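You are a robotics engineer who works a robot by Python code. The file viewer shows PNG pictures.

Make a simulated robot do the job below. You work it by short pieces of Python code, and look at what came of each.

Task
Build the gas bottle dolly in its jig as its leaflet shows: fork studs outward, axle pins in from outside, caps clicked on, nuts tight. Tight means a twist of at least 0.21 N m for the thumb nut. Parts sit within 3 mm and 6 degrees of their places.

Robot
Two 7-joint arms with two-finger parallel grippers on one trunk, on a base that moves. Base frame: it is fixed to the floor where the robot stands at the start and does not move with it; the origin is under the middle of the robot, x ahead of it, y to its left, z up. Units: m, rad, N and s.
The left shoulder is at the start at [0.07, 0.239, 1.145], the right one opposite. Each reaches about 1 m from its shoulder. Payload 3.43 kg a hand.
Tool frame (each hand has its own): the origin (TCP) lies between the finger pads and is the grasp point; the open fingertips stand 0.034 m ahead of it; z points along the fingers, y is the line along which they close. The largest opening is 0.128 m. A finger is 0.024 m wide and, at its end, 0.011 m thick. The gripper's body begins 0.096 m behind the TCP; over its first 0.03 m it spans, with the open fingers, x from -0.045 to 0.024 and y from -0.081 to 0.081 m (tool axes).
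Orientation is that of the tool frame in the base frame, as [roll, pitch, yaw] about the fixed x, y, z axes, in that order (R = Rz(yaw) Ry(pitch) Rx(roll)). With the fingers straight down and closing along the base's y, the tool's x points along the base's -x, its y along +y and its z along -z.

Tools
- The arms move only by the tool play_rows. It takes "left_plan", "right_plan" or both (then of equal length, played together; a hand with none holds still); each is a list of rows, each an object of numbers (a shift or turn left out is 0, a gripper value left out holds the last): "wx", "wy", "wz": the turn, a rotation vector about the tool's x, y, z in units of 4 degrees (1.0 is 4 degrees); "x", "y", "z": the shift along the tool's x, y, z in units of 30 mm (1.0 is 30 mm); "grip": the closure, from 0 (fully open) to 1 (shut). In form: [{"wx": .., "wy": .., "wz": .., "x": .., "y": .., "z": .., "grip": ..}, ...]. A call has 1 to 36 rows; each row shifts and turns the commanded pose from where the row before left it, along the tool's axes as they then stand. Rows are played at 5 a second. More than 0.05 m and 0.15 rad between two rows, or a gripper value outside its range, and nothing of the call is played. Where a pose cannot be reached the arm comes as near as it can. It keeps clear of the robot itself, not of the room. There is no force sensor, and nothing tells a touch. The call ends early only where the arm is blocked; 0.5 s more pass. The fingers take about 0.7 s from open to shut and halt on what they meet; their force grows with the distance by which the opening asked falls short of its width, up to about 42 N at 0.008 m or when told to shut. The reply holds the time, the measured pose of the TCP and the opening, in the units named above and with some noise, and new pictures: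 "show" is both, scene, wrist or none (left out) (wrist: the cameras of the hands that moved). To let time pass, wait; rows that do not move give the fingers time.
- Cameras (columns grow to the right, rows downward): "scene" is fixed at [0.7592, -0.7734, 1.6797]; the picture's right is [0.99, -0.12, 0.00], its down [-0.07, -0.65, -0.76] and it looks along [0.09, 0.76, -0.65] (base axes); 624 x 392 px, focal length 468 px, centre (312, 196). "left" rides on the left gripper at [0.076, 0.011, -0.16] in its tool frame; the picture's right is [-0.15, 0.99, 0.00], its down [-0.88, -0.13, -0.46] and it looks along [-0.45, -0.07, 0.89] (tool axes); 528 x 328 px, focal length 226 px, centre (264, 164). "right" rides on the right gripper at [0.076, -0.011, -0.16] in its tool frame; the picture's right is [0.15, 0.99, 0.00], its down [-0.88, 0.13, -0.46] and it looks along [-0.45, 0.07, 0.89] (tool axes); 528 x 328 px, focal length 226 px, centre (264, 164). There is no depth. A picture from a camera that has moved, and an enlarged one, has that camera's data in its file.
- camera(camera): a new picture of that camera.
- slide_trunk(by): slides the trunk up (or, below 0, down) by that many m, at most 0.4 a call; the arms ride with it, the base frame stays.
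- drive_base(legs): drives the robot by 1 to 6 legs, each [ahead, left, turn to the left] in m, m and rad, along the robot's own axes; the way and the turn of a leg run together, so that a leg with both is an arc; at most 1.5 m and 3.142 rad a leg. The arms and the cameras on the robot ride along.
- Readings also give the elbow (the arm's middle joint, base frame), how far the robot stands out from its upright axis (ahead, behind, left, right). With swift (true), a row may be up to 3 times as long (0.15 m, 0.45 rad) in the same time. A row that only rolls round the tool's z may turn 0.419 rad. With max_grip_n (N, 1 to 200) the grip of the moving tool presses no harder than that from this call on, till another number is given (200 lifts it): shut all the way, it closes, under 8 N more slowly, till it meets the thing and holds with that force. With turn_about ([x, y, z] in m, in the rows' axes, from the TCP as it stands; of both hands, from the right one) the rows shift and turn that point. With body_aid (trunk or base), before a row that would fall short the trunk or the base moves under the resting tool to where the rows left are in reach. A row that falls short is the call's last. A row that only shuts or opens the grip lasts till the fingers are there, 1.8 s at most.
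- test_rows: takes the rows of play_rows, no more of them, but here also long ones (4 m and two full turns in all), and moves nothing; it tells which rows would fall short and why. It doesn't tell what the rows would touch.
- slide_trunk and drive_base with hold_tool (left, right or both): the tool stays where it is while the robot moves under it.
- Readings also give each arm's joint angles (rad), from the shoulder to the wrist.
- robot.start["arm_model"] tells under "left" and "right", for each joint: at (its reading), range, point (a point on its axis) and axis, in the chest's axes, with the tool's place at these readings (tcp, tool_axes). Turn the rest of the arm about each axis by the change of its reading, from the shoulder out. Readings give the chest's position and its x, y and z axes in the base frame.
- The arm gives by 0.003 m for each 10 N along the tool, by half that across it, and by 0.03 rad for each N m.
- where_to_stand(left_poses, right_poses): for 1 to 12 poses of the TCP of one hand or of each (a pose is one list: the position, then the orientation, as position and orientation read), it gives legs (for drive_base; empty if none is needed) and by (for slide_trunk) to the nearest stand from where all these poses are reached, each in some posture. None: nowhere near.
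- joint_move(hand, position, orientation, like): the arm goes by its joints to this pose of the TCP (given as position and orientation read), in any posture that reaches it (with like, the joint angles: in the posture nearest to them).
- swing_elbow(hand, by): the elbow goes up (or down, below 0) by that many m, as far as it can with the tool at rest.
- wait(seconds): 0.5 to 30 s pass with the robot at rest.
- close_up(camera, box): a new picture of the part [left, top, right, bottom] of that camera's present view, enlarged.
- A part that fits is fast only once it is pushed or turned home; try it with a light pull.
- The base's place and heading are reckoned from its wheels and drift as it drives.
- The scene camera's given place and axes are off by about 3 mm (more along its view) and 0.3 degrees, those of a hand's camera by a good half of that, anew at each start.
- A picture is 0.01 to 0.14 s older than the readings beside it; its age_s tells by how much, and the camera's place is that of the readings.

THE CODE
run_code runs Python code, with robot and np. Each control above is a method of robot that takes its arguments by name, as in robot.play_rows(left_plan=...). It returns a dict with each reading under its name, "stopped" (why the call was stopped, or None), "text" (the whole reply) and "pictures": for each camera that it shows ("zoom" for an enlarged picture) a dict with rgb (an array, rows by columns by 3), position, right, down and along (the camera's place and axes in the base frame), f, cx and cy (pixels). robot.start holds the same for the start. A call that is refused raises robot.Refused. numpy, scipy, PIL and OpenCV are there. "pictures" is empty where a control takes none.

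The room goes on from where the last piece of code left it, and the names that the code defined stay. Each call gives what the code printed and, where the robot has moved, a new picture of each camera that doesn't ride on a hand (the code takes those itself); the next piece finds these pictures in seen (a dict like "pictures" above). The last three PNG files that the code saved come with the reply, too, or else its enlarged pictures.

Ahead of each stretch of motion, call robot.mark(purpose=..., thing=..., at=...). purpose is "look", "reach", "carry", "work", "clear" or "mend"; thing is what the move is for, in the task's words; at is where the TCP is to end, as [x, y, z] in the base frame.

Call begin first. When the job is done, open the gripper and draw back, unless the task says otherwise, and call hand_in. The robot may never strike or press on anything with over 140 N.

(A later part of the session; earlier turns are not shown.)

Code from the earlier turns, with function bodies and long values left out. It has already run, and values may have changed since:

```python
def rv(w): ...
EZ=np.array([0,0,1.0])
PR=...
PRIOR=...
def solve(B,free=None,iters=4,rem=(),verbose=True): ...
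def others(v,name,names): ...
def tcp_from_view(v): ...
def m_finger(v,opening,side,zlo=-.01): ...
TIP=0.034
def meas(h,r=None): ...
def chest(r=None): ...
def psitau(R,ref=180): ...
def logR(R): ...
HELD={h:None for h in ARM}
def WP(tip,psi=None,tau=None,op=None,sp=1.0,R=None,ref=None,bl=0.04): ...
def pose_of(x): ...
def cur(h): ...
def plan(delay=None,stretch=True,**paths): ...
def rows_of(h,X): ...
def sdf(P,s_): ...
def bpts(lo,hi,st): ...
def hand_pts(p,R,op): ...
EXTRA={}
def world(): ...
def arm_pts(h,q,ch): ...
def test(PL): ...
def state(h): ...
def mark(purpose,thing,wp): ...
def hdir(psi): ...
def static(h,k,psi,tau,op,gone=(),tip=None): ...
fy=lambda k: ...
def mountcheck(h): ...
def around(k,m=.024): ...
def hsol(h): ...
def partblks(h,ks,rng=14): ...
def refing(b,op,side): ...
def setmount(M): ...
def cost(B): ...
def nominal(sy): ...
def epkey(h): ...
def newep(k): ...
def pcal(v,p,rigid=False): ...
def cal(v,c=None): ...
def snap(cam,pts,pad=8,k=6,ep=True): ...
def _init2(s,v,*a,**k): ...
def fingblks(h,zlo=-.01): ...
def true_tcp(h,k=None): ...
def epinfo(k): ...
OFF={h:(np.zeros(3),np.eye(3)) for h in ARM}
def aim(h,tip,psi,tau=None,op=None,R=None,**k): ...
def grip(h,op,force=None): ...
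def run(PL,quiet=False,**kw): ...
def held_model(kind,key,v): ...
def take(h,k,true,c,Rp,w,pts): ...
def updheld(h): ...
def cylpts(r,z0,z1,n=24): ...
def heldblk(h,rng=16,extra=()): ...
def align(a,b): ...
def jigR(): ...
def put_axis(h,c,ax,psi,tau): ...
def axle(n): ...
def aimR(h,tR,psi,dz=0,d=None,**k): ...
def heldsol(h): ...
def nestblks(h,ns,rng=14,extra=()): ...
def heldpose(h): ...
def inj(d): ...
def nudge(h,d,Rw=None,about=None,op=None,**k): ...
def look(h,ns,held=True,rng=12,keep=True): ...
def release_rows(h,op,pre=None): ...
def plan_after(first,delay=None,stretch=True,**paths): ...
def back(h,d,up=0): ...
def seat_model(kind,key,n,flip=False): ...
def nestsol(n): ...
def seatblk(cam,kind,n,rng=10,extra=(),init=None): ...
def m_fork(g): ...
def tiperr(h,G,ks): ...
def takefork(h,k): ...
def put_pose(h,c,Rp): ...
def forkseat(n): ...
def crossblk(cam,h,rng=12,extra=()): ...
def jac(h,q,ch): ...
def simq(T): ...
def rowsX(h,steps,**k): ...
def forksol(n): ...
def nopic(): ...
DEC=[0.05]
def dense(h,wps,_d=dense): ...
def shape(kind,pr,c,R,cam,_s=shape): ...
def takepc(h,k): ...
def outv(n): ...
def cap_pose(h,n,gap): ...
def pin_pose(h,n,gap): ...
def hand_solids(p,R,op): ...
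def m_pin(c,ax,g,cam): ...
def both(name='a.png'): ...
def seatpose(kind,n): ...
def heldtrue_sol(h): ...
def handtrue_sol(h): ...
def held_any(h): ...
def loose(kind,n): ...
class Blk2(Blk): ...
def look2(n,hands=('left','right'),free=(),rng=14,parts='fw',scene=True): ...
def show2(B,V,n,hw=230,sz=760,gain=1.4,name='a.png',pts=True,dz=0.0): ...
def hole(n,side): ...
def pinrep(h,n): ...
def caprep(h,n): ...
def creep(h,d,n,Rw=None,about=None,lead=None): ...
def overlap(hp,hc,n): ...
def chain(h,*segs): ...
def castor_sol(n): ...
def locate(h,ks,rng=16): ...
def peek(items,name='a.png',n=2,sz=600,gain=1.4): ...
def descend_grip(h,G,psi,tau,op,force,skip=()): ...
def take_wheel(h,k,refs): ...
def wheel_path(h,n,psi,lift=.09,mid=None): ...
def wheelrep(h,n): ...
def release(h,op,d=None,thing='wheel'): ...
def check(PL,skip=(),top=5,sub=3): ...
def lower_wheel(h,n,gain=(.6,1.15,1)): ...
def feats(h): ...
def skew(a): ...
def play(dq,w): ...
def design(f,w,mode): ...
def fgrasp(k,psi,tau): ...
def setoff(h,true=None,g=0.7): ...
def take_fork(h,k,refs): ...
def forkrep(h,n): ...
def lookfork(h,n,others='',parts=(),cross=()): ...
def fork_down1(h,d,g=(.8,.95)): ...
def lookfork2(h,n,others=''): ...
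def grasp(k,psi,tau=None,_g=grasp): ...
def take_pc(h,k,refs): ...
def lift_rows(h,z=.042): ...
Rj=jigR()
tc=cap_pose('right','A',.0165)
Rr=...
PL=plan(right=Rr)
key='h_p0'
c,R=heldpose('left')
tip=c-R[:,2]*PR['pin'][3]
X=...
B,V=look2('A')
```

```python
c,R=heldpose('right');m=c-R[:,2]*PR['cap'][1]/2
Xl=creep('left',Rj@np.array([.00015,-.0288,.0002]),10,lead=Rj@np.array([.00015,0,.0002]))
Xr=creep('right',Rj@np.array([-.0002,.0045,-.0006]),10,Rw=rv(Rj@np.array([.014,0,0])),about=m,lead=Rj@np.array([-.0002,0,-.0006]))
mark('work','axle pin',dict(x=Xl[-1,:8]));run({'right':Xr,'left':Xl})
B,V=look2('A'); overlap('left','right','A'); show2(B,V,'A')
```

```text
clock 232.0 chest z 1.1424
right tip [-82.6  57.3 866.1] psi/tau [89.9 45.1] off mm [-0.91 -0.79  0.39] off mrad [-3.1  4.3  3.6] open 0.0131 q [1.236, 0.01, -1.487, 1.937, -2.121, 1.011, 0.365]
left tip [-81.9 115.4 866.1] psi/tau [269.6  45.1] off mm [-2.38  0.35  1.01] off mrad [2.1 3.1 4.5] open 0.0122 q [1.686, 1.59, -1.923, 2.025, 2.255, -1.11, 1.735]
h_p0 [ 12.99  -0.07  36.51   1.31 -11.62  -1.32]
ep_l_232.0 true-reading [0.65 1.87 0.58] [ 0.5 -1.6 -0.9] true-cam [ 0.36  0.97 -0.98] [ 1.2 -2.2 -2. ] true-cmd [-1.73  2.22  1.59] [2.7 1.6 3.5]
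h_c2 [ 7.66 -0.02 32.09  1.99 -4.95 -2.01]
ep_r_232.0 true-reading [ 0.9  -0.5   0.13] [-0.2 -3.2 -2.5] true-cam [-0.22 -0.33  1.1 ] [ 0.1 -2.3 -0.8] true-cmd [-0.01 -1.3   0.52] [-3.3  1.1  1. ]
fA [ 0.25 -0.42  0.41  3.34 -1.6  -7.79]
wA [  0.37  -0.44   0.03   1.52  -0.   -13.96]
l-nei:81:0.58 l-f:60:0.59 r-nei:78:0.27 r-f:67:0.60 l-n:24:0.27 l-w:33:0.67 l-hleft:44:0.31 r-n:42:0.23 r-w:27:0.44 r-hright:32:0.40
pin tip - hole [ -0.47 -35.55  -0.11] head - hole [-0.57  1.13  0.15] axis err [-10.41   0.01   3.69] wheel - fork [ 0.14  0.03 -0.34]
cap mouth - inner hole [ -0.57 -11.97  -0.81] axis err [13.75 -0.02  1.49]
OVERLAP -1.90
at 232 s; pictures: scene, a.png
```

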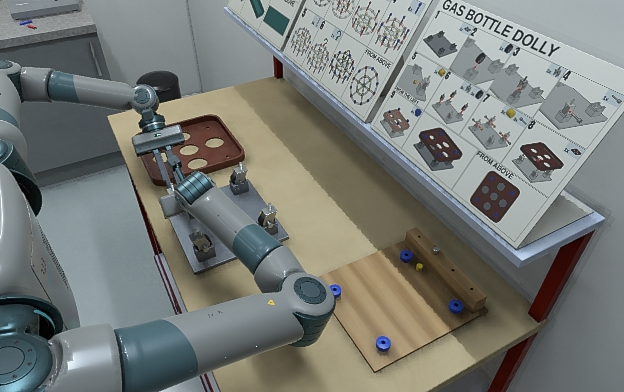

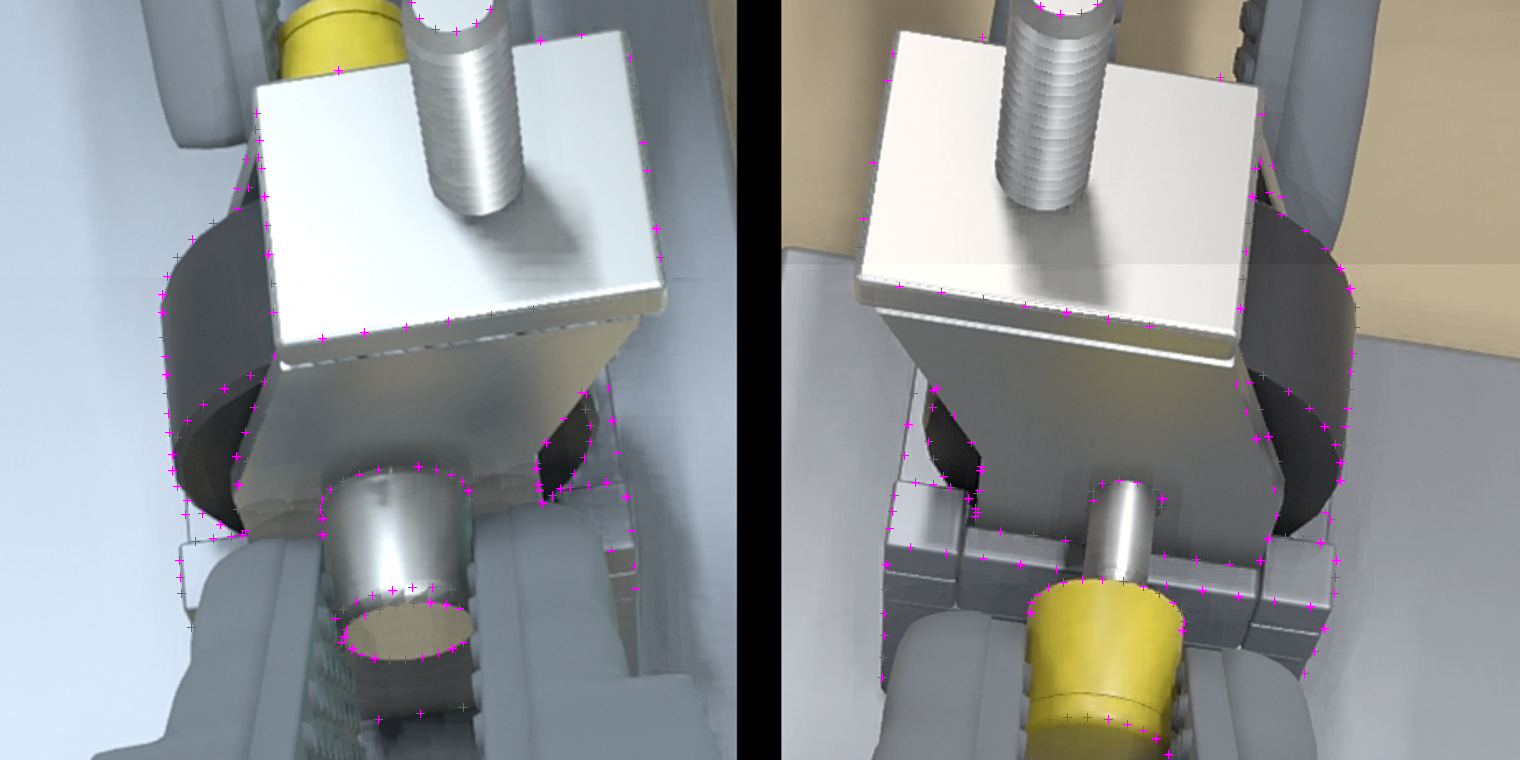

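```python
Xr=chain('right',([.00025,.0113,.0005],8,[.00025,0,.0005]),([0,.0040,-.0006],3,None))
Xl=chain('left',([.0002,-.0007,0],8,None),([0,-.0040,-.0005],3,None))
mark('work','cap',dict(x=Xr[-1,:8]));run({'right':Xr,'left':Xl})
B,V=look2('A'); overlap('left','right','A'); show2(B,V,'A')
```

```text
clock 234.7 chest z 1.1424
right tip [-81.5  68.8 867.3] psi/tau [89.8 44.9] off mm [-0.22 -4.64  1.67] off mrad [-8.1  1.3  1.6] open 0.0131 q [1.237, -0.017, -1.487, 1.908, -2.124, 1.016, 0.365]
left tip [-82.5 115.4 866.1] psi/tau [269.6  45. ] off mm [-3.19  5.04  1.57] off mrad [4.1 0.8 3.7] open 0.0122 q [1.684, 1.592, -1.922, 2.028, 2.251, -1.103, 1.738]
h_p0 [ 12.98  -0.1   36.52   1.36 -11.64  -1.36]
ep_l_234.7 true-reading [1.61 1.48 0.12] [ 0.5 -1.5  3. ] true-cam [ 1.8   2.4  -0.81] [ 0.7 -1.5  0. ] true-cmd [-1.58  6.52  1.69] [ 4.6 -0.6  6.7]
h_c2 [ 7.53  0.02 32.16 -1.32 -6.05  1.32]
ep_r_234.7 true-reading [ 0.73 -0.5  -0.97] [-0.1 -2.8 -2.4] true-cam [ 1.65 -0.12 -0.43] [ 0.1 -3.2 -0.4] true-cmd [ 0.52 -5.14  0.7 ] [-8.3 -1.5 -0.7]
fA [ 0.47 -0.43  0.44  4.19 -1.8  -4.77]
wA [  0.89  -0.54  -0.16  -3.37   0.02 -19.94]
l-nei:80:0.59 l-f:59:0.47 r-nei:81:0.31 r-f:60:0.60 l-n:26:0.25 l-w:33:0.77 l-hleft:45:0.20 r-n:24:0.16 r-w:29:0.78 r-hright:32:0.27
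pin tip - hole [ -0.15 -35.93  -0.65] head - hole [-0.36  0.74 -0.31] axis err [-10.66  -0.04   4.84] wheel - fork [ 0.45 -0.05 -0.56]
cap mouth - inner hole [ 0.07 -0.49 -0.96] axis err [ 4.24 -0.01  8.39]
OVERLAP 9.96
at 235 s; pictures: scene, a.png
```

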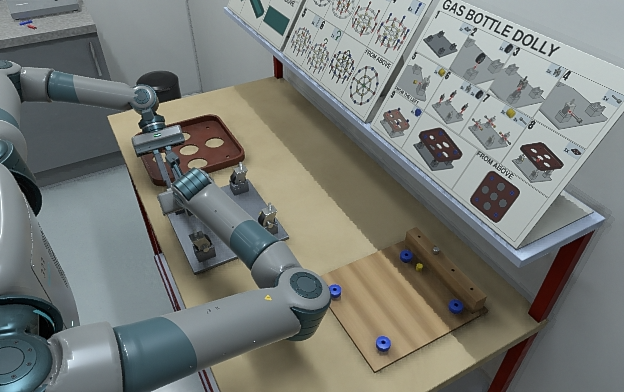

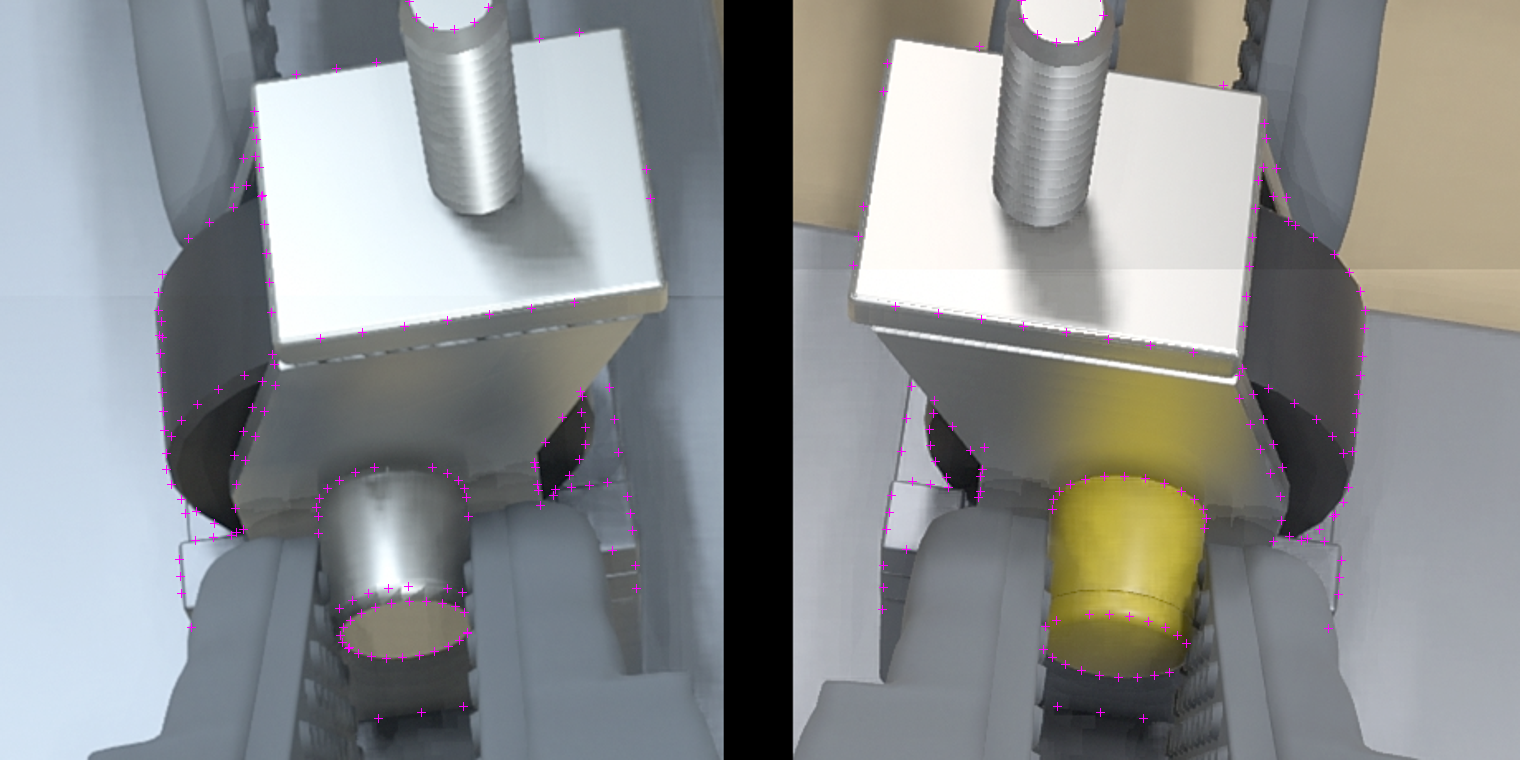

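```python
Xl=chain('left',([0,.0056,.0005],3,None));Xr=chain('right',([0,-.0049,.0006],3,None))
mark('work','cap',dict(x=Xr[-1,:8]));run({'right':Xr,'left':Xl})
B,V=look2('A'); overlap('left','right','A'); show2(B,V,'A')
```

```text
clock 235.5 chest z 1.1424
right tip [-81.8  69.2 867.8] psi/tau [89.8 45.2] off mm [-0.44  0.64  1.62] off mrad [-2.1 -0.8  0.5] open 0.0131 q [1.234, -0.016, -1.487, 1.913, -2.133, 1.012, 0.368]
left tip [-82.5 115.7 866.5] psi/tau [269.5  45.3] off mm [-3.19 -0.3   1.41] off mrad [-1.9  0.9  2.7] open 0.0122 q [1.681, 1.59, -1.922, 2.021, 2.264, -1.108, 1.723]
h_p0 [ 12.98  -0.09  36.52   1.28 -11.92  -1.29]
ep_l_235.5 true-reading [1.46 1.4  0.14] [-0.8 -1.7 -0.5] true-cam [ 0.53 -0.51  0.69] [ 1.5 -2.5  0.7] true-cmd [-1.73  1.11  1.55] [-2.7 -0.8  2.2]
h_c2 [ 7.54  0.05 32.1  -0.98 -5.18  0.98]
ep_r_235.5 true-reading [ 0.68 -0.56 -1.02] [ 1.3 -2.7 -2.6] true-cam [ 0.66 -0.49 -0.89] [-2.3 -2.1  0.9] true-cmd [0.24 0.09 0.6 ] [-0.9 -3.5 -2.1]
fA [ 0.42 -0.12  0.45  5.58 -1.39 -3.66]
wA [  0.31  -0.09   0.08  -0.73   0.   -13.73]
l-nei:80:0.54 l-f:56:0.68 r-nei:80:0.29 r-f:59:0.58 l-n:24:0.24 l-w:30:0.82 l-hleft:43:0.26 r-n:23:0.18 r-w:31:0.65 r-hright:30:0.22
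pin tip - hole [ -0.45 -35.99   0.03] head - hole [-0.49  0.69  0.1 ] axis err [-4.9   0.02 -3.55] wheel - fork [-0.09  0.11 -0.33]
cap mouth - inner hole [-0.18 -0.54 -0.32] axis err [ 2.24 -0.01  1.51]
OVERLAP 9.97
at 235 s; pictures: scene, a.png
```

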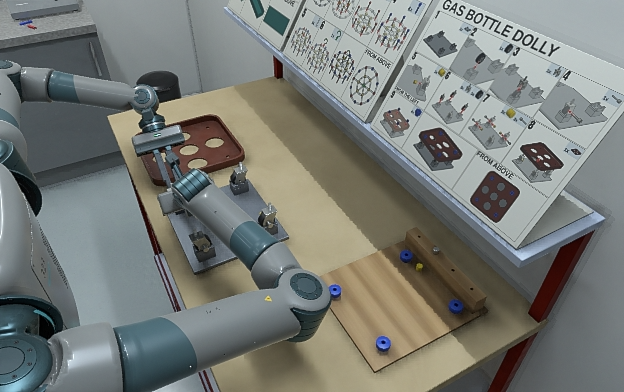

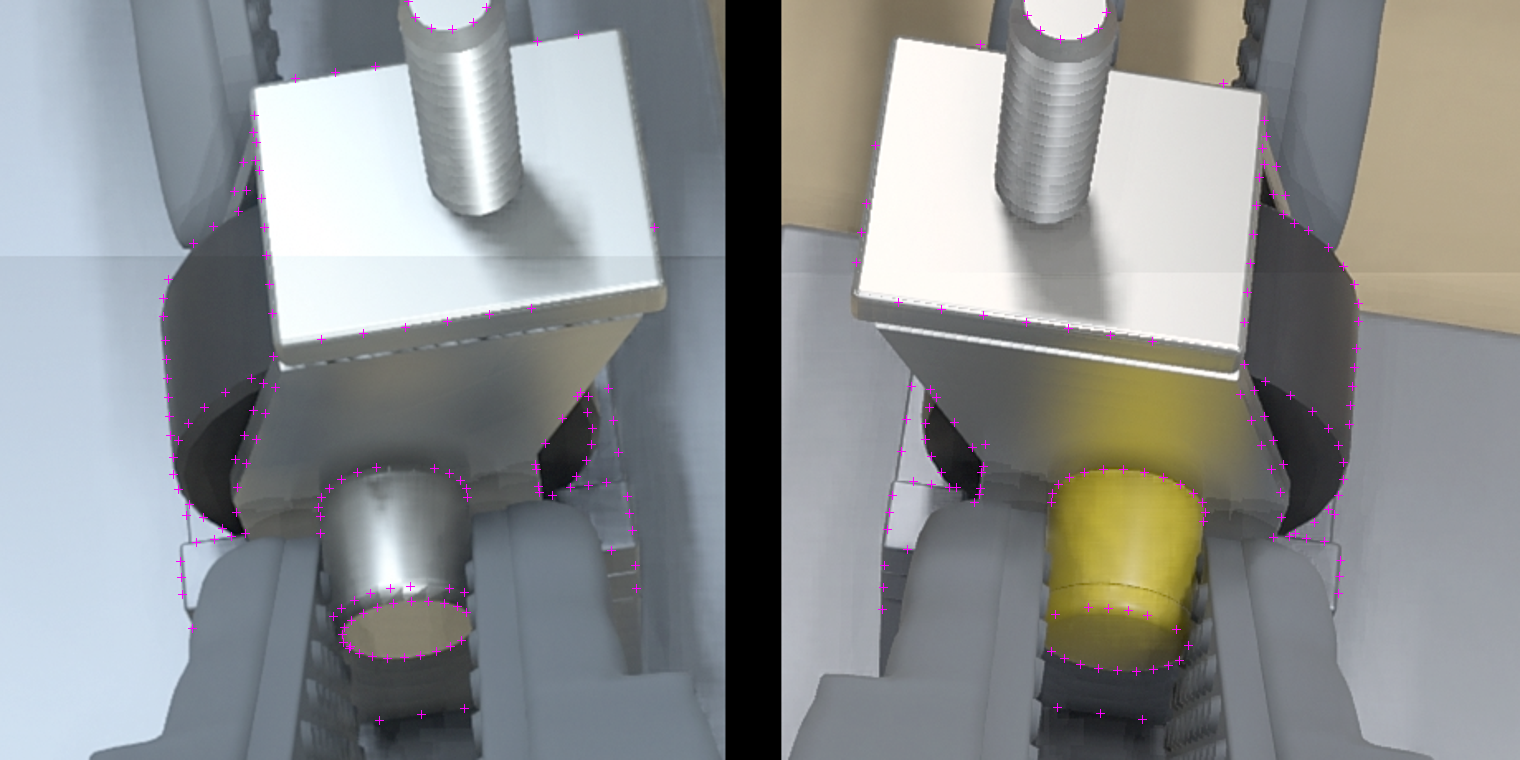

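```python
EXTRA['pA']=castor_sol('A')
first={h:release_rows(h,.028) for h in('left','right')}
HELD['left']=HELD['right']=None
OFF['left']=(np.array([-.0012,.0006,.0008]),rv(np.array([0,.003,0])))
psiL=163;G=grasp('p1',psiL,-45);print(G)
DEC[0]=.08
L=[nudge('left',back('left',.035,.012),op=.028,sp=.5,bl=.02),WP([-.04,.17,.975],260,35,.028),WP([.13,-.06,.985],220,0,.028),WP([.26,-.28,.945],182,-33,.028),aim('left',G+[-.03,.004,.030],psiL,-45,.028,bl=.02),aim('left',G+EZ*.018,psiL,-45,.028,sp=.5)]
Rr=[nudge('right',back('right',.035,.012),op=.028,sp=.5,bl=.02),WP([-.05,-.05,.985],92,40,.028),WP([.06,-.35,.985],98,28,.024),WP([.10,-.62,.98],105,10,.022)]
PL=plan_after(first,left=L,right=Rr,stretch=False)
check(PL,skip=('pA',));print(len(PL['left']));test(PL)
```

```text
[ 0.389  -0.3898  0.8821]
left rows 81 ikerr 0.0000 margin (0.22, 6, 36) q [ 1.51 -0.05 -1.62  0.97  0.93 -0.96  0.95] | fA:1.8@0 A:4.4@1 wA:5.4@2 p1:10.2@80 shelf:18.4@80
right rows 81 ikerr 0.0000 margin (0.24, 6, 58) q [ 1.61  1.01 -1.35  1.65 -1.36  1.76 -1.16] | fA:3.2@2 A:6.2@2 wA:6.9@2 plate:26.3@2 fC:28.5@0
  between arms 36 mm @0
27
  test: every row is in reach
at 235 s; pictures: scene
```

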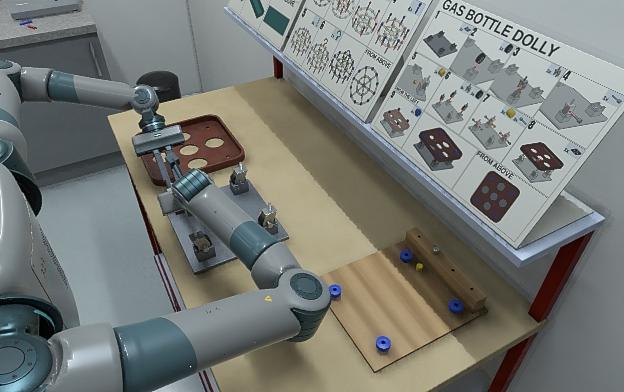

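```python
mark('clear','cap',Rr[0]);run({h:X[:1] for h,X in PL.items()},quiet=True)
mark('reach','axle pin',aim('left',G,psiL,-45));run({h:X[1:] for h,X in PL.items()})
b=locate('left',['p1','c3','n2'])
peek([('left',np.r_[PR['p1'],.88],.035),('scene',axle('A'),.04)])
```

```text
clock 242.5 chest z 1.1442
left tip [ 388.9 -388.8  901. ] psi/tau [163.2 -45.1] off mm [-1.3   1.61  1.73] off mrad [1.3 0.9 3.8] open 0.0283 q [1.674, -0.058, -1.95, 1.037, 1.131, -0.806, 1.131]
right tip [  98.9 -620.6  981.6] psi/tau [104.9  10.1] off mm [-1.09 -0.63  1.63] off mrad [ 1.3  0.9 -1.9] open 0.023 q [1.543, 1.009, -1.237, 1.684, -1.391, 1.805, -1.117]
p1:49:0.73 c3:43:0.59 n2:24:0.46
ep_l_242.5 true-reading [ 0.28 -0.07 -0.37] [2.5 0.3 1.1] true-cam [ 0.75 -0.37 -0.64] [ 4.4 -0.8 -2.2] true-cmd [-1.02  1.54  1.36] [3.8 1.2 4.9]
at 242 s; pictures: scene, a.png
```

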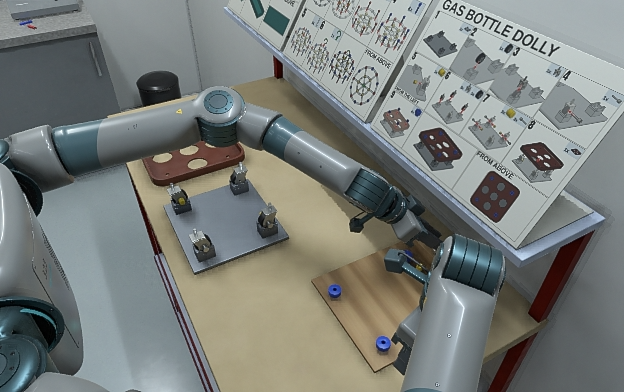

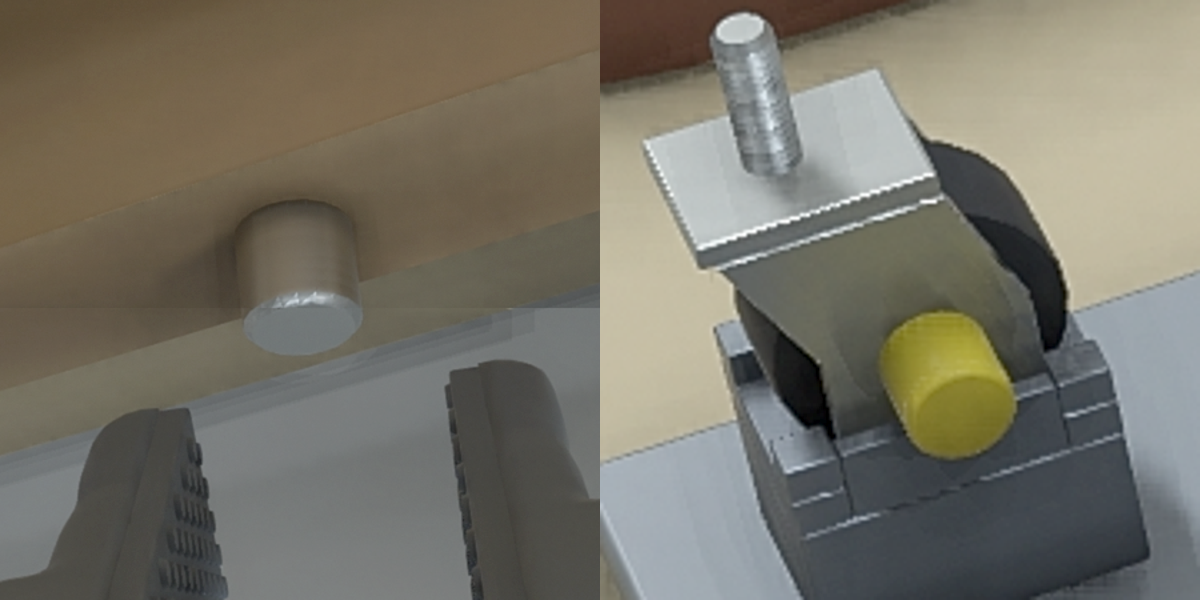

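```python
descend_grip('left',G,psiL,-45,.028,36,skip=('p1',))
hb=take_pc('left','p1',['c3','n2'])
peek([('left',np.r_[PR['p1'],.88],.03),('left',np.r_[PR['c3'],.835],.05)])
for psi in(175,180,185,190): 
    for op in(.020,.022): static('right','c3',psi,-45,op)
print(PR['c3'],PR['n2'])
```

```text
left offset [-1.07  1.26  1.19] [1.9 2.1 2.4]
left rows 12 ikerr 0.0000 margin (0.34, 2, 3) q [ 1.56 -0.05 -1.79  0.99  1.01 -0.86  1.05] | rack:1.2@11 shelf:19.9@0 c3:43.9@11 tray:45.0@11 n2:48.3@11
  between arms 184 mm @0
clock 244.4 chest z 1.1442
left tip [ 387.3 -389.3  881. ] psi/tau [162.8 -45. ] off mm [-2.69  1.78  0.17] off mrad [ 5.8  1.3 -0.7] open 0.0124 q [1.644, -0.058, -1.953, 1.03, 1.103, -0.792, 1.136]
c3:42:0.30 n2:23:0.42
ep_l_244.4 true-reading [ 0.75  0.27 -0.31] [ 2.3  0.9 -0.5] true-cam [ 0.57 -1.3  -0.78] [ 1.5 -0.  -1.4] true-cmd [-1.94  2.05 -0.14] [ 8.1  2.2 -1.2]
h_p1 [10.94  0.   36.59  0.    0.    0.  ]
h_p1 [11.34 -0.04 36.66 -0.89  5.73  0.89] +- [0.15 0.07 0.39 4.48 5.72 4.48]
l:h_p1:39:0.13
r c3 175 -45 err0.000 m0.45 j5 [ 1.54  0.42 -1.83  1.51 -2.41  1.1  -1.65] n2:2 rack:2 n0:43 n3:89
r c3 175 -45 err0.000 m0.45 j5 [ 1.54  0.42 -1.83  1.51 -2.41  1.1  -1.65] n2:1 rack:2 n0:43 n3:88
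r c3 180 -45 err0.000 m0.46 j5 [ 1.53  0.45 -1.83  1.52 -2.41  1.03 -1.73] n2:3 rack:4 n0:43 n3:87
r c3 180 -45 err0.000 m0.46 j5 [ 1.53  0.45 -1.83  1.52 -2.41  1.03 -1.73] n2:2 rack:4 n0:43 n3:86
r c3 185 -45 err0.000 m0.47 j5 [ 1.53  0.48 -1.82  1.53 -2.39  0.96 -1.82] rack:2 n2:4 n0:44 n1:79
r c3 185 -45 err0.000 m0.47 j5 [ 1.53  0.48 -1.82  1.53 -2.39  0.96 -1.82] rack:2 n2:3 n0:44 n1:79
r c3 190 -45 err0.000 m0.50 j5 [ 1.52  0.51 -1.81  1.53 -2.36  0.88 -1.92] rack:1 n2:4 n0:50 n1:65
r c3 190 -45 err0.000 m0.50 j5 [ 1.52  0.51 -1.81  1.53 -2.36  0.88 -1.92] rack:1 n2:3 n0:50 n1:65
[ 0.3464 -0.3819] [ 0.336  -0.3434]
at 244 s; pictures: scene, a.png
```

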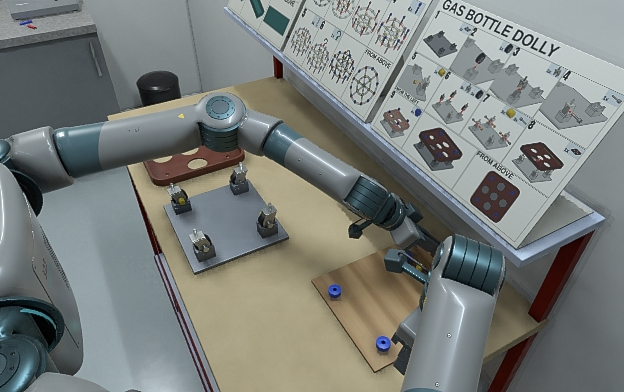

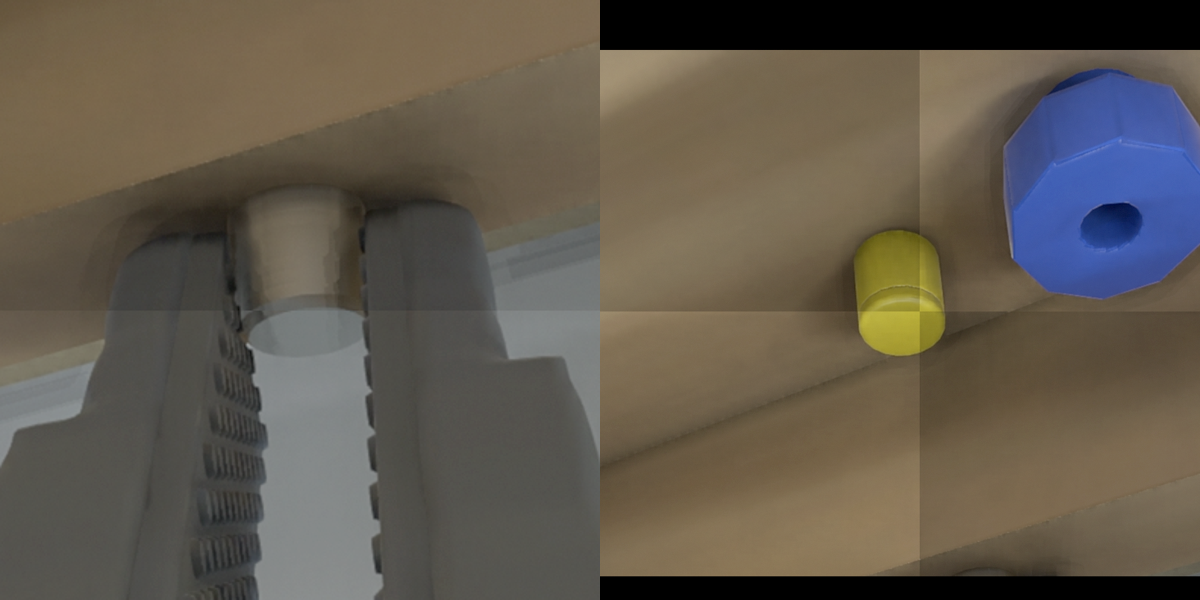

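```python
DEC[0]=.07
tpB=pin_pose('left','B',.0405);print(tpB[0])
OFF['left']=(np.array([-.0010,.0019,.0016]),rv(np.array([-.001,.002,0])))
OFF['right']=(np.array([-.0004,-.0014,.0010]),rv(np.array([-.003,0,-.001])))
psiR=182;Gc=grasp('c3',psiR,-45)+np.array([-.0003,-.0003,0]);print(Gc)
first={'left':lift_rows('left',.0415)}
tl=pose_of(first['left'][-1]);tl=tl[0]+tl[1][:,2]*TIP
L=[WP(tl+[-.08,.03,.001],167,-45,0.,bl=.02),WP([.19,-.12,.98],212,-8,0.),WP([.10,.14,.985],260,36,0.),aimR('left',tpB,270,d=[0,.018,.035],op=0.,bl=.025),aimR('left',tpB,270,op=0.,sp=.5)]
Rr=[WP([.24,-.47,.92],160,-30,.021),aim('right',Gc+[-.02,-.003,.042],psiR,-45,.021,bl=.015),aim('right',Gc+[-.003,0,.022],psiR,-45,.021,sp=.5)]
PL=plan_after(first,left=L,right=Rr,delay={'right':7},stretch=False)
check(PL,skip=());print(len(PL['left']));test(PL)
```

```text
[0.0853 0.1551 0.8674]
[ 0.3531 -0.382   0.8378]
left rows 93 ikerr 0.0000 margin (0.2, 6, 45) q [ 1.31  1.23 -1.45  1.43  2.29 -1.34  1.62] | rack:-16.0@0 fB:1.6@92 B:3.9@92 shelf:4.4@14 wB:5.3@92
right rows 93 ikerr 0.0000 margin (0.23, 6, 3) q [ 1.52  0.48 -1.75  1.55 -2.39  1.05 -1.81] | n2:4.1@89 rack:6.3@89 c3:10.1@89 tray:22.9@89 table:28.9@89
  between arms 168 mm @22
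31
  test: every row is in reach
at 244 s; pictures: scene
```

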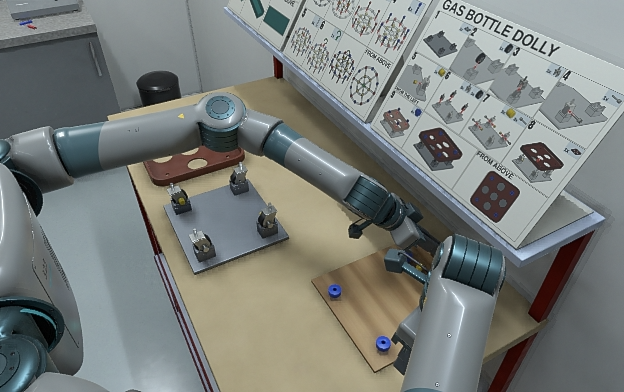

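```python
mark('carry','axle pin',aimR('left',tpB,270));run(PL)
b=locate('right',['c3','n2'])
B,V=look2('B',hands=('left',)); pinrep('left','B'); show2(B,V,'B')
peek([('right',np.r_[PR['c3'],.84],.045),('scene',np.r_[PR['c3'],.84],.05)],name='b.png',n=2)
```

```text
clock 251.6 chest z 1.1466
left tip [ 84.5 155.1 867.6] psi/tau [269.4  44.7] off mm [-1.76  1.97  1.8 ] off mrad [ 0.6  3.1 -0.2] open 0.0124 q [1.567, 1.236, -1.801, 1.456, 2.402, -1.258, 1.552]
right tip [ 348.6 -381.7  861. ] psi/tau [181.9 -45.1] off mm [-1.87 -1.17  2.21] off mrad [-1.1 -1.5 -2.8] open 0.0221 q [1.461, 0.504, -1.648, 1.576, -2.424, 1.11, -1.861]
c3:48:0.29 n2:24:0.41
ep_r_251.6 true-reading [ 1.81 -1.3  -0.6 ] [ 2.4  1.8 -2.5] true-cam [ 0.47  1.13 -0.73] [ 3.4 -1.6 -1.1] true-cmd [-0.06 -2.48  1.61] [ 1.2  0.2 -5.4]
h_p1 [11.14 -0.01 37.19 -2.21 -0.65  2.2 ]
ep_l_251.6 true-reading [-0.09  0.11  0.03] [-0.7 -0.4 -0.5] true-cam [0.84 0.35 0.5 ] [-0.2 -0.4 -0. ] true-cmd [-1.85  2.08  1.84] [-0.1  2.7 -0.7]
fB [-0.02  0.13 -0.22 11.24  4.02 -5.4 ]
wB [-0.89 -0.37 -0.04 11.46  0.05 18.9 ]
l-nei:68:0.46 l-f:86:0.54 l-n:57:0.51 l-w:32:0.69 l-hleft:89:0.50 s-hleft:49:0.23
pin tip - hole [-1.08  3.76 -0.44] head - hole [-0.99 40.43 -0.17] axis err [-2.86  0.05 -3.99] wheel - fork [-0.93 -0.35  0.22]
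at 252 s; pictures: scene, a.png, b.png
```

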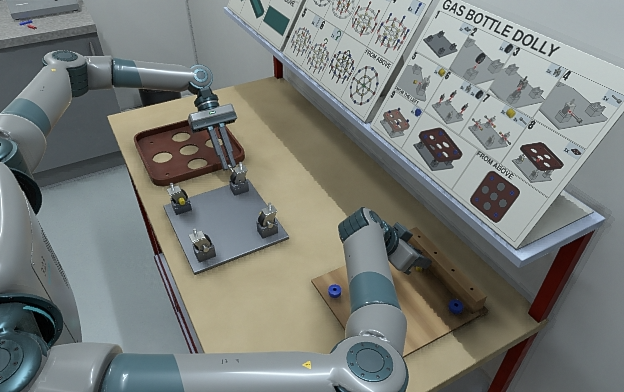

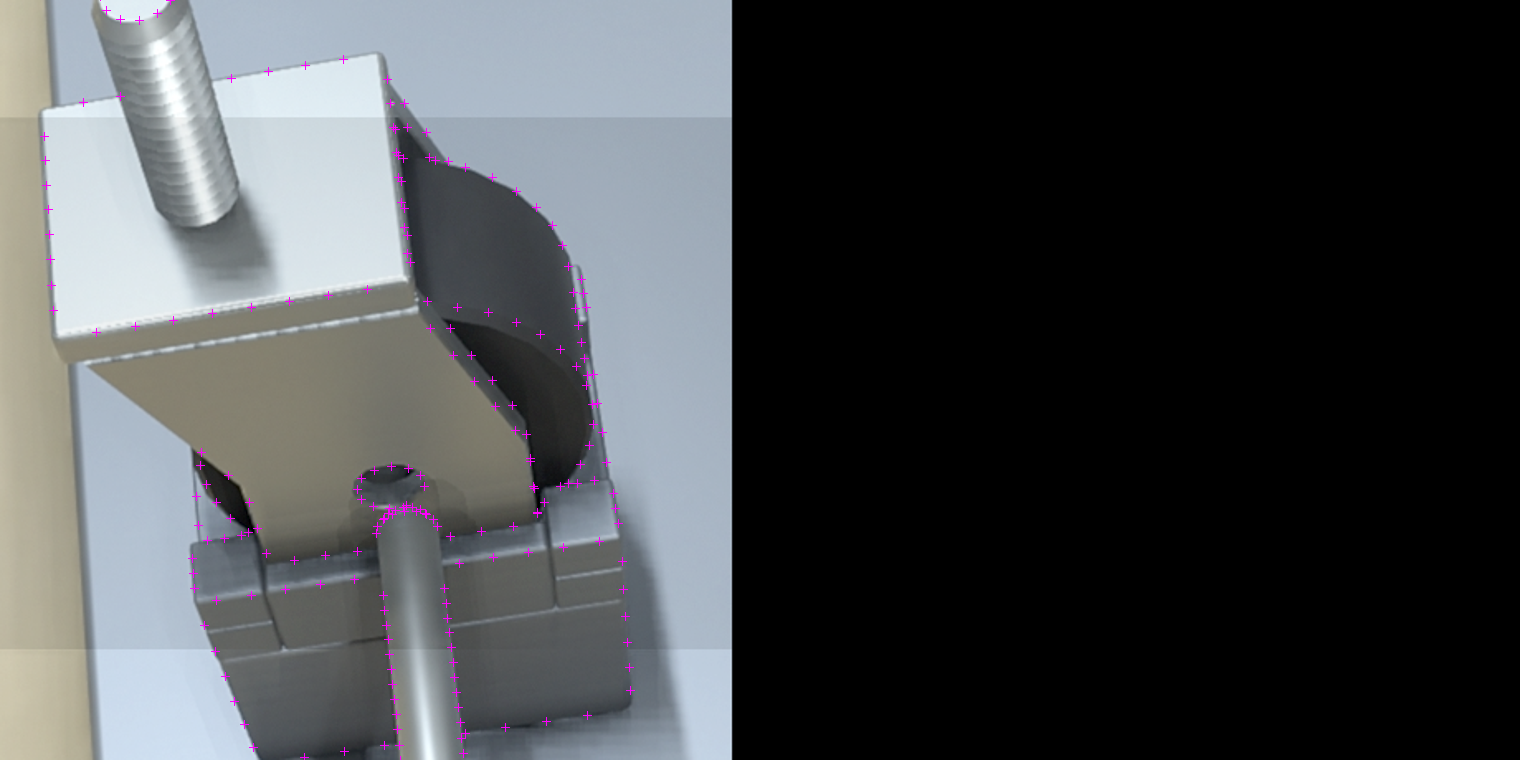

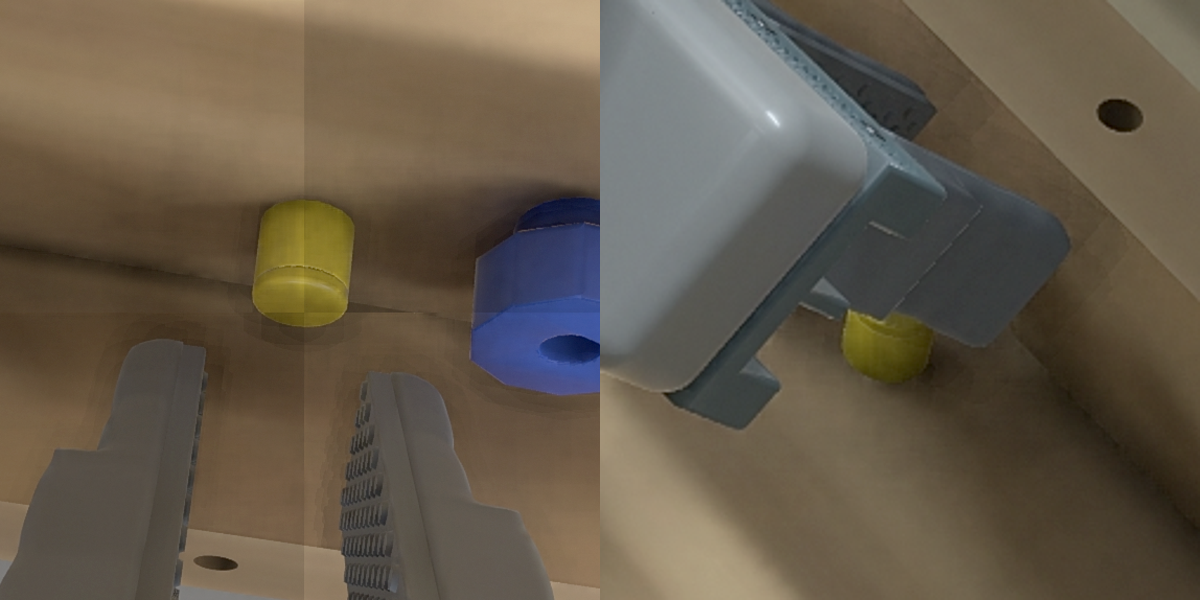

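```python
mark('reach','cap',aim('right',Gc,psiR,-45))
descend_grip('right',Gc+[0,0,.0002],psiR,-45,.021,36,skip=('c3',))
hb=take_pc('right','c3',['n2'])
peek([('right',np.r_[PR['c3'],.835],.035),('scene',np.r_[PR['c3'],.835],.05)])
```

```text
right offset [-0.16 -2.15  1.43] [-0.9  0.1 -3.2]
right rows 15 ikerr 0.0000 margin (0.45, 5, 3) q [ 1.52  0.47 -1.82  1.52 -2.41  0.99 -1.77] | tray:0.8@14 n2:1.1@14 rack:3.5@14 table:6.8@14 n0:41.8@14
  between arms 359 mm @14
clock 253.6 chest z 1.1467
right tip [ 351.3 -381.8  838.1] psi/tau [182.1 -44.9] off mm [-1.94 -1.96  1.54] off mrad [-2.8  2.4 -1.7] open 0.0133 q [1.429, 0.492, -1.658, 1.546, -2.452, 1.08, -1.857]
n2:24:0.30
ep_r_253.6 true-reading [ 0.59 -0.54  0.13] [ 0.1  0.2 -0.9] true-cam [-1.   -1.65  0.16] [-2.4 -1.7 -0.5] true-cmd [-1.34 -2.5   1.68] [-2.7  2.6 -2.6]
h_c3 [ 6.76  0.   33.02  0.    0.    0.  ]
h_c3 [ 7.1  -0.01 32.12 -1.01 -5.5   1.01] +- [0.14 0.06 0.38 4.76 5.43 4.76]
r:h_c3:27:0.56
at 254 s; pictures: scene, a.png
```

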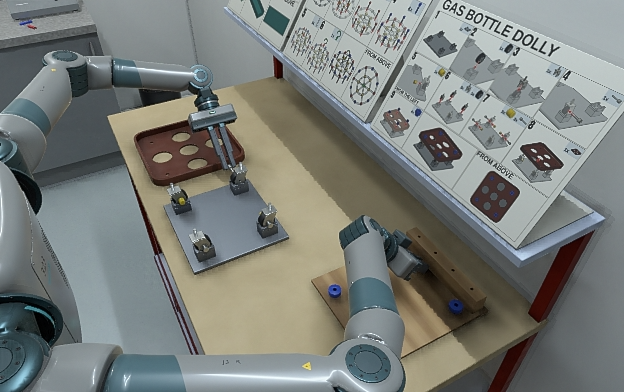

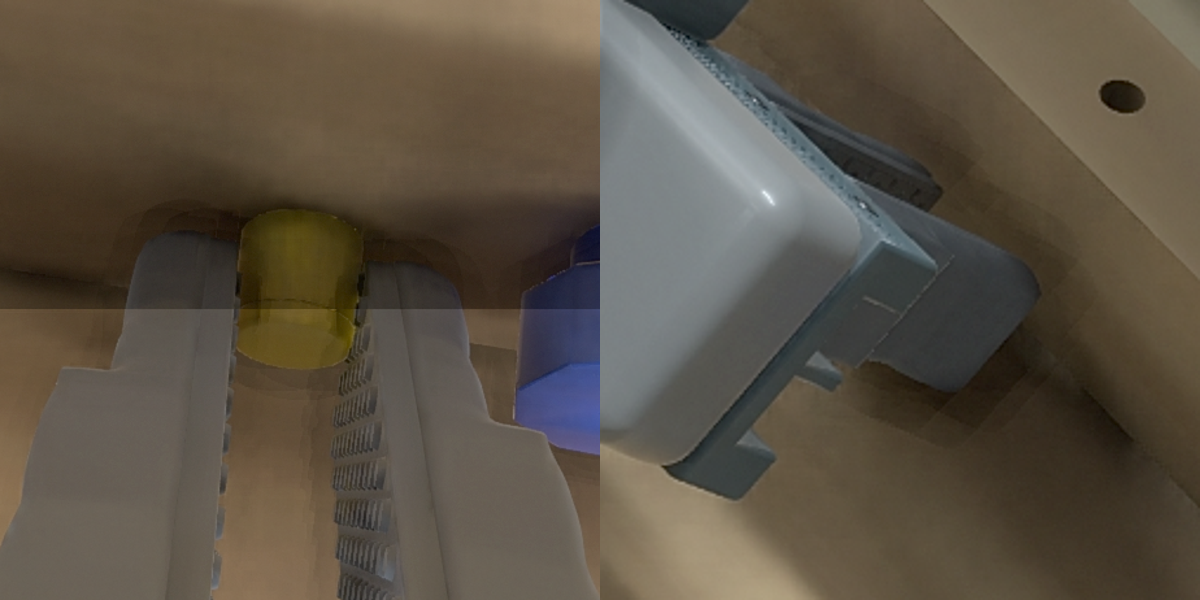

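```python
OFF['right']=(np.array([.0002,-.0014,.0011]),rv(np.array([-.003,.0,0])))
tc=cap_pose('right','B',.0160);print(tc[0]);DEC[0]=.07
Rr=[nudge('right',[-.012,-.001,.042],op=0.,sp=.6,bl=.02),WP([.25,-.31,.93],165,-32,0.),WP([.15,-.15,.98],122,5,0.),WP([.09,-.02,.975],94,39,0.),aimR('right',tc,90,d=[0,-.014,.035],op=0.,bl=.025),aimR('right',tc,90,op=0.,sp=.5)]
PL=plan(right=Rr);check(PL,top=8);print(len(PL['right']));test(PL)
```

```text
[0.0847 0.0528 0.8671]
right rows 75 ikerr 0.0000 margin (0.21, 6, 27) q [ 1.51  0.01 -1.74  1.44 -1.45  0.61 -0.23] | tray:0.9@0 rack:4.2@0 n2:4.6@0 table:6.9@0 B:10.6@74 fB:14.6@74 wB:18.3@74 fD:18.4@74
  between arms 88 mm @74
25
  test: every row is in reach
at 254 s; pictures: scene
```

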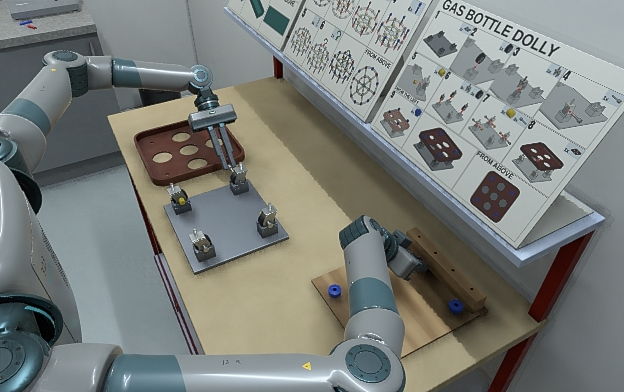

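```python
mark('carry','cap',aimR('right',tc,90));run(PL)
B,V=look2('B'); pinrep('left','B'); caprep('right','B'); show2(B,V,'B')
```

```text
clock 259.1 chest z 1.1479
right tip [ 84.4  54.4 867.6] psi/tau [89.7 45.5] off mm [-0.14  0.23  1.52] off mrad [-2.5 -0.3 -2.9] open 0.0133 q [1.211, 0.007, -1.316, 1.473, -1.803, 0.988, -0.223]
h_p1 [11.07  0.   37.37 -2.05 -2.29  2.03]
ep_l_259.1 true-reading [-0.13 -0.07  0.06] [-1.3 -0.7  1.2] true-cam [0.77 0.33 0.5 ] [-0.5 -1.1  0.3] true-cmd [-1.87  1.99  1.87] [-0.8  1.7 -0.3]
h_c3 [ 7.04  0.02 32.55 -1.58 -6.45  1.58]
ep_r_259.1 true-reading [ 0.25 -1.35 -1.26] [ 0.4 -0.7  0.5] true-cam [ 0.78 -0.26  0.5 ] [-0.7 -0.5 -0.7] true-cmd [ 0.11 -1.12  0.26] [-2.  -0.9 -2.4]
fB [-0.01  0.27  0.38  1.77  0.69 -3.03]
wB [-1.03 -0.09  0.3   9.33  0.03 13.59]
l-nei:69:0.42 l-f:87:0.74 r-nei:65:0.37 r-f:84:0.47 l-n:57:0.61 l-w:33:0.63 l-hleft:85:0.41 l-hright:13:0.80 r-n:52:0.29 r-w:32:0.58 r-hleft:51:0.29 r-hright:31:0.38 s-hleft:53:0.35
pin tip - hole [-1.02  3.33 -1.09] head - hole [-0.95 40.01 -0.79] axis err [-1.08 -0.03  6.5 ] wheel - fork [-1.02 -0.33 -0.04]
cap mouth - inner hole [  0.01 -15.66  -1.49] axis err [-0.16 -0.    1.75]
at 259 s; pictures: scene, a.png
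```

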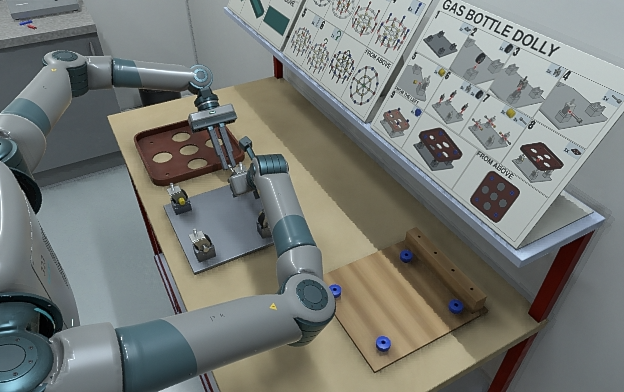

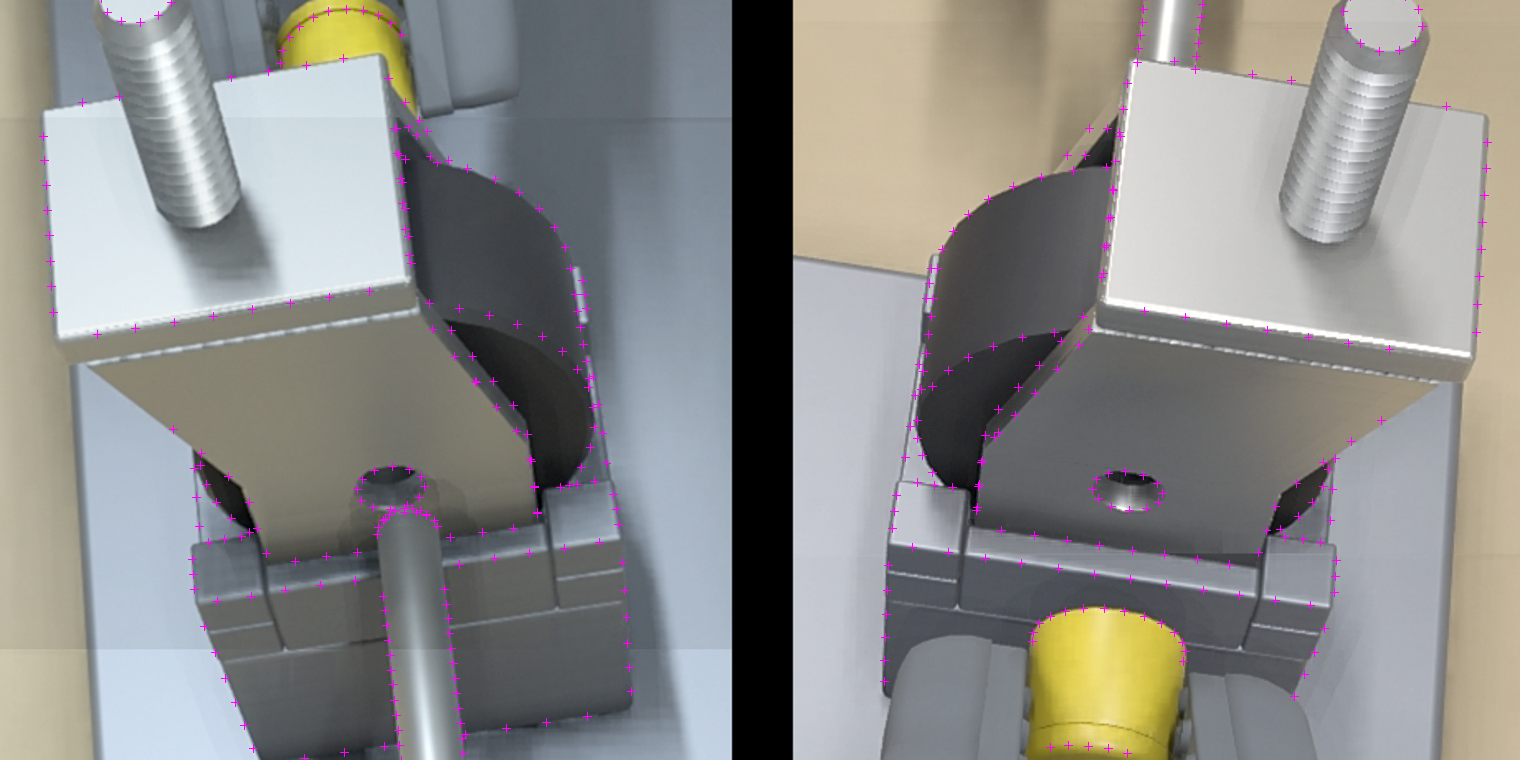

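```python
key='h_p1';PRIOR[key]=(PR[key].copy(),np.array([.00015,.0001,.00015,.002,.002,.002]))
c,R=heldpose('left');tip=c-R[:,2]*PR['pin'][3]
X=creep('left',Rj@np.array([.0006,-.0102,.0008]),9,Rw=rv(Rj@np.array([-.004,0,0])),about=tip,lead=Rj@np.array([.0006,0,.0008]))
mark('work','axle pin',dict(x=X[-1,:8]));run({'left':X})
B,V=look2('B'); pinrep('left','B'); caprep('right','B'); show2(B,V,'B')
```

```text
clock 261.2 chest z 1.1479
left tip [ 83.1 144.7 867.6] psi/tau [269.3  44.6] off mm [-3.67  1.78  1.16] off mrad [ 5.6  3.8 -0.9] open 0.0124 q [1.569, 1.232, -1.798, 1.485, 2.393, -1.237, 1.578]
h_p1 [11.04 -0.01 37.37 -2.21 -2.35  2.2 ]
ep_l_261.2 true-reading [1.45 0.48 0.95] [-1.  -2.   1.4] true-cam [ 1.33 -0.12  0.59] [-0.6 -2.6 -0.9] true-cmd [-2.21  2.26  2.11] [4.5 1.8 0.4]
h_c3 [ 6.99  0.08 32.73  0.11 -6.64 -0.1 ]
ep_r_261.2 true-reading [ 0.35 -1.26 -1.38] [ 0.5 -0.2  0.8] true-cam [ 0.77 -0.2   0.39] [-0.5 -0.  -0.4] true-cmd [ 0.12 -0.99  0.15] [-1.9 -0.5 -2.1]
fB [-0.27  0.12  0.36  3.64  0.5  13.59]
wB [-1.03 -0.35  0.29  5.48  0.02 15.88]
l-nei:70:0.44 l-f:83:0.92 r-nei:64:0.42 r-f:81:0.45 l-n:57:0.53 l-w:34:0.97 l-hleft:72:0.39 l-hright:13:0.25 r-n:51:0.31 r-w:30:0.49 r-hleft:38:0.34 r-hright:30:0.40 s-hleft:41:0.39
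pin tip - hole [-0.26 -6.45 -0.32] head - hole [-0.21 30.22  0.03] axis err [15.01  0.05  5.98] wheel - fork [-0.77 -0.42 -0.03]
cap mouth - inner hole [  0.11 -15.27  -1.73] axis err [-14.07  -0.1    3.71]
at 261 s; pictures: scene, a.png
```

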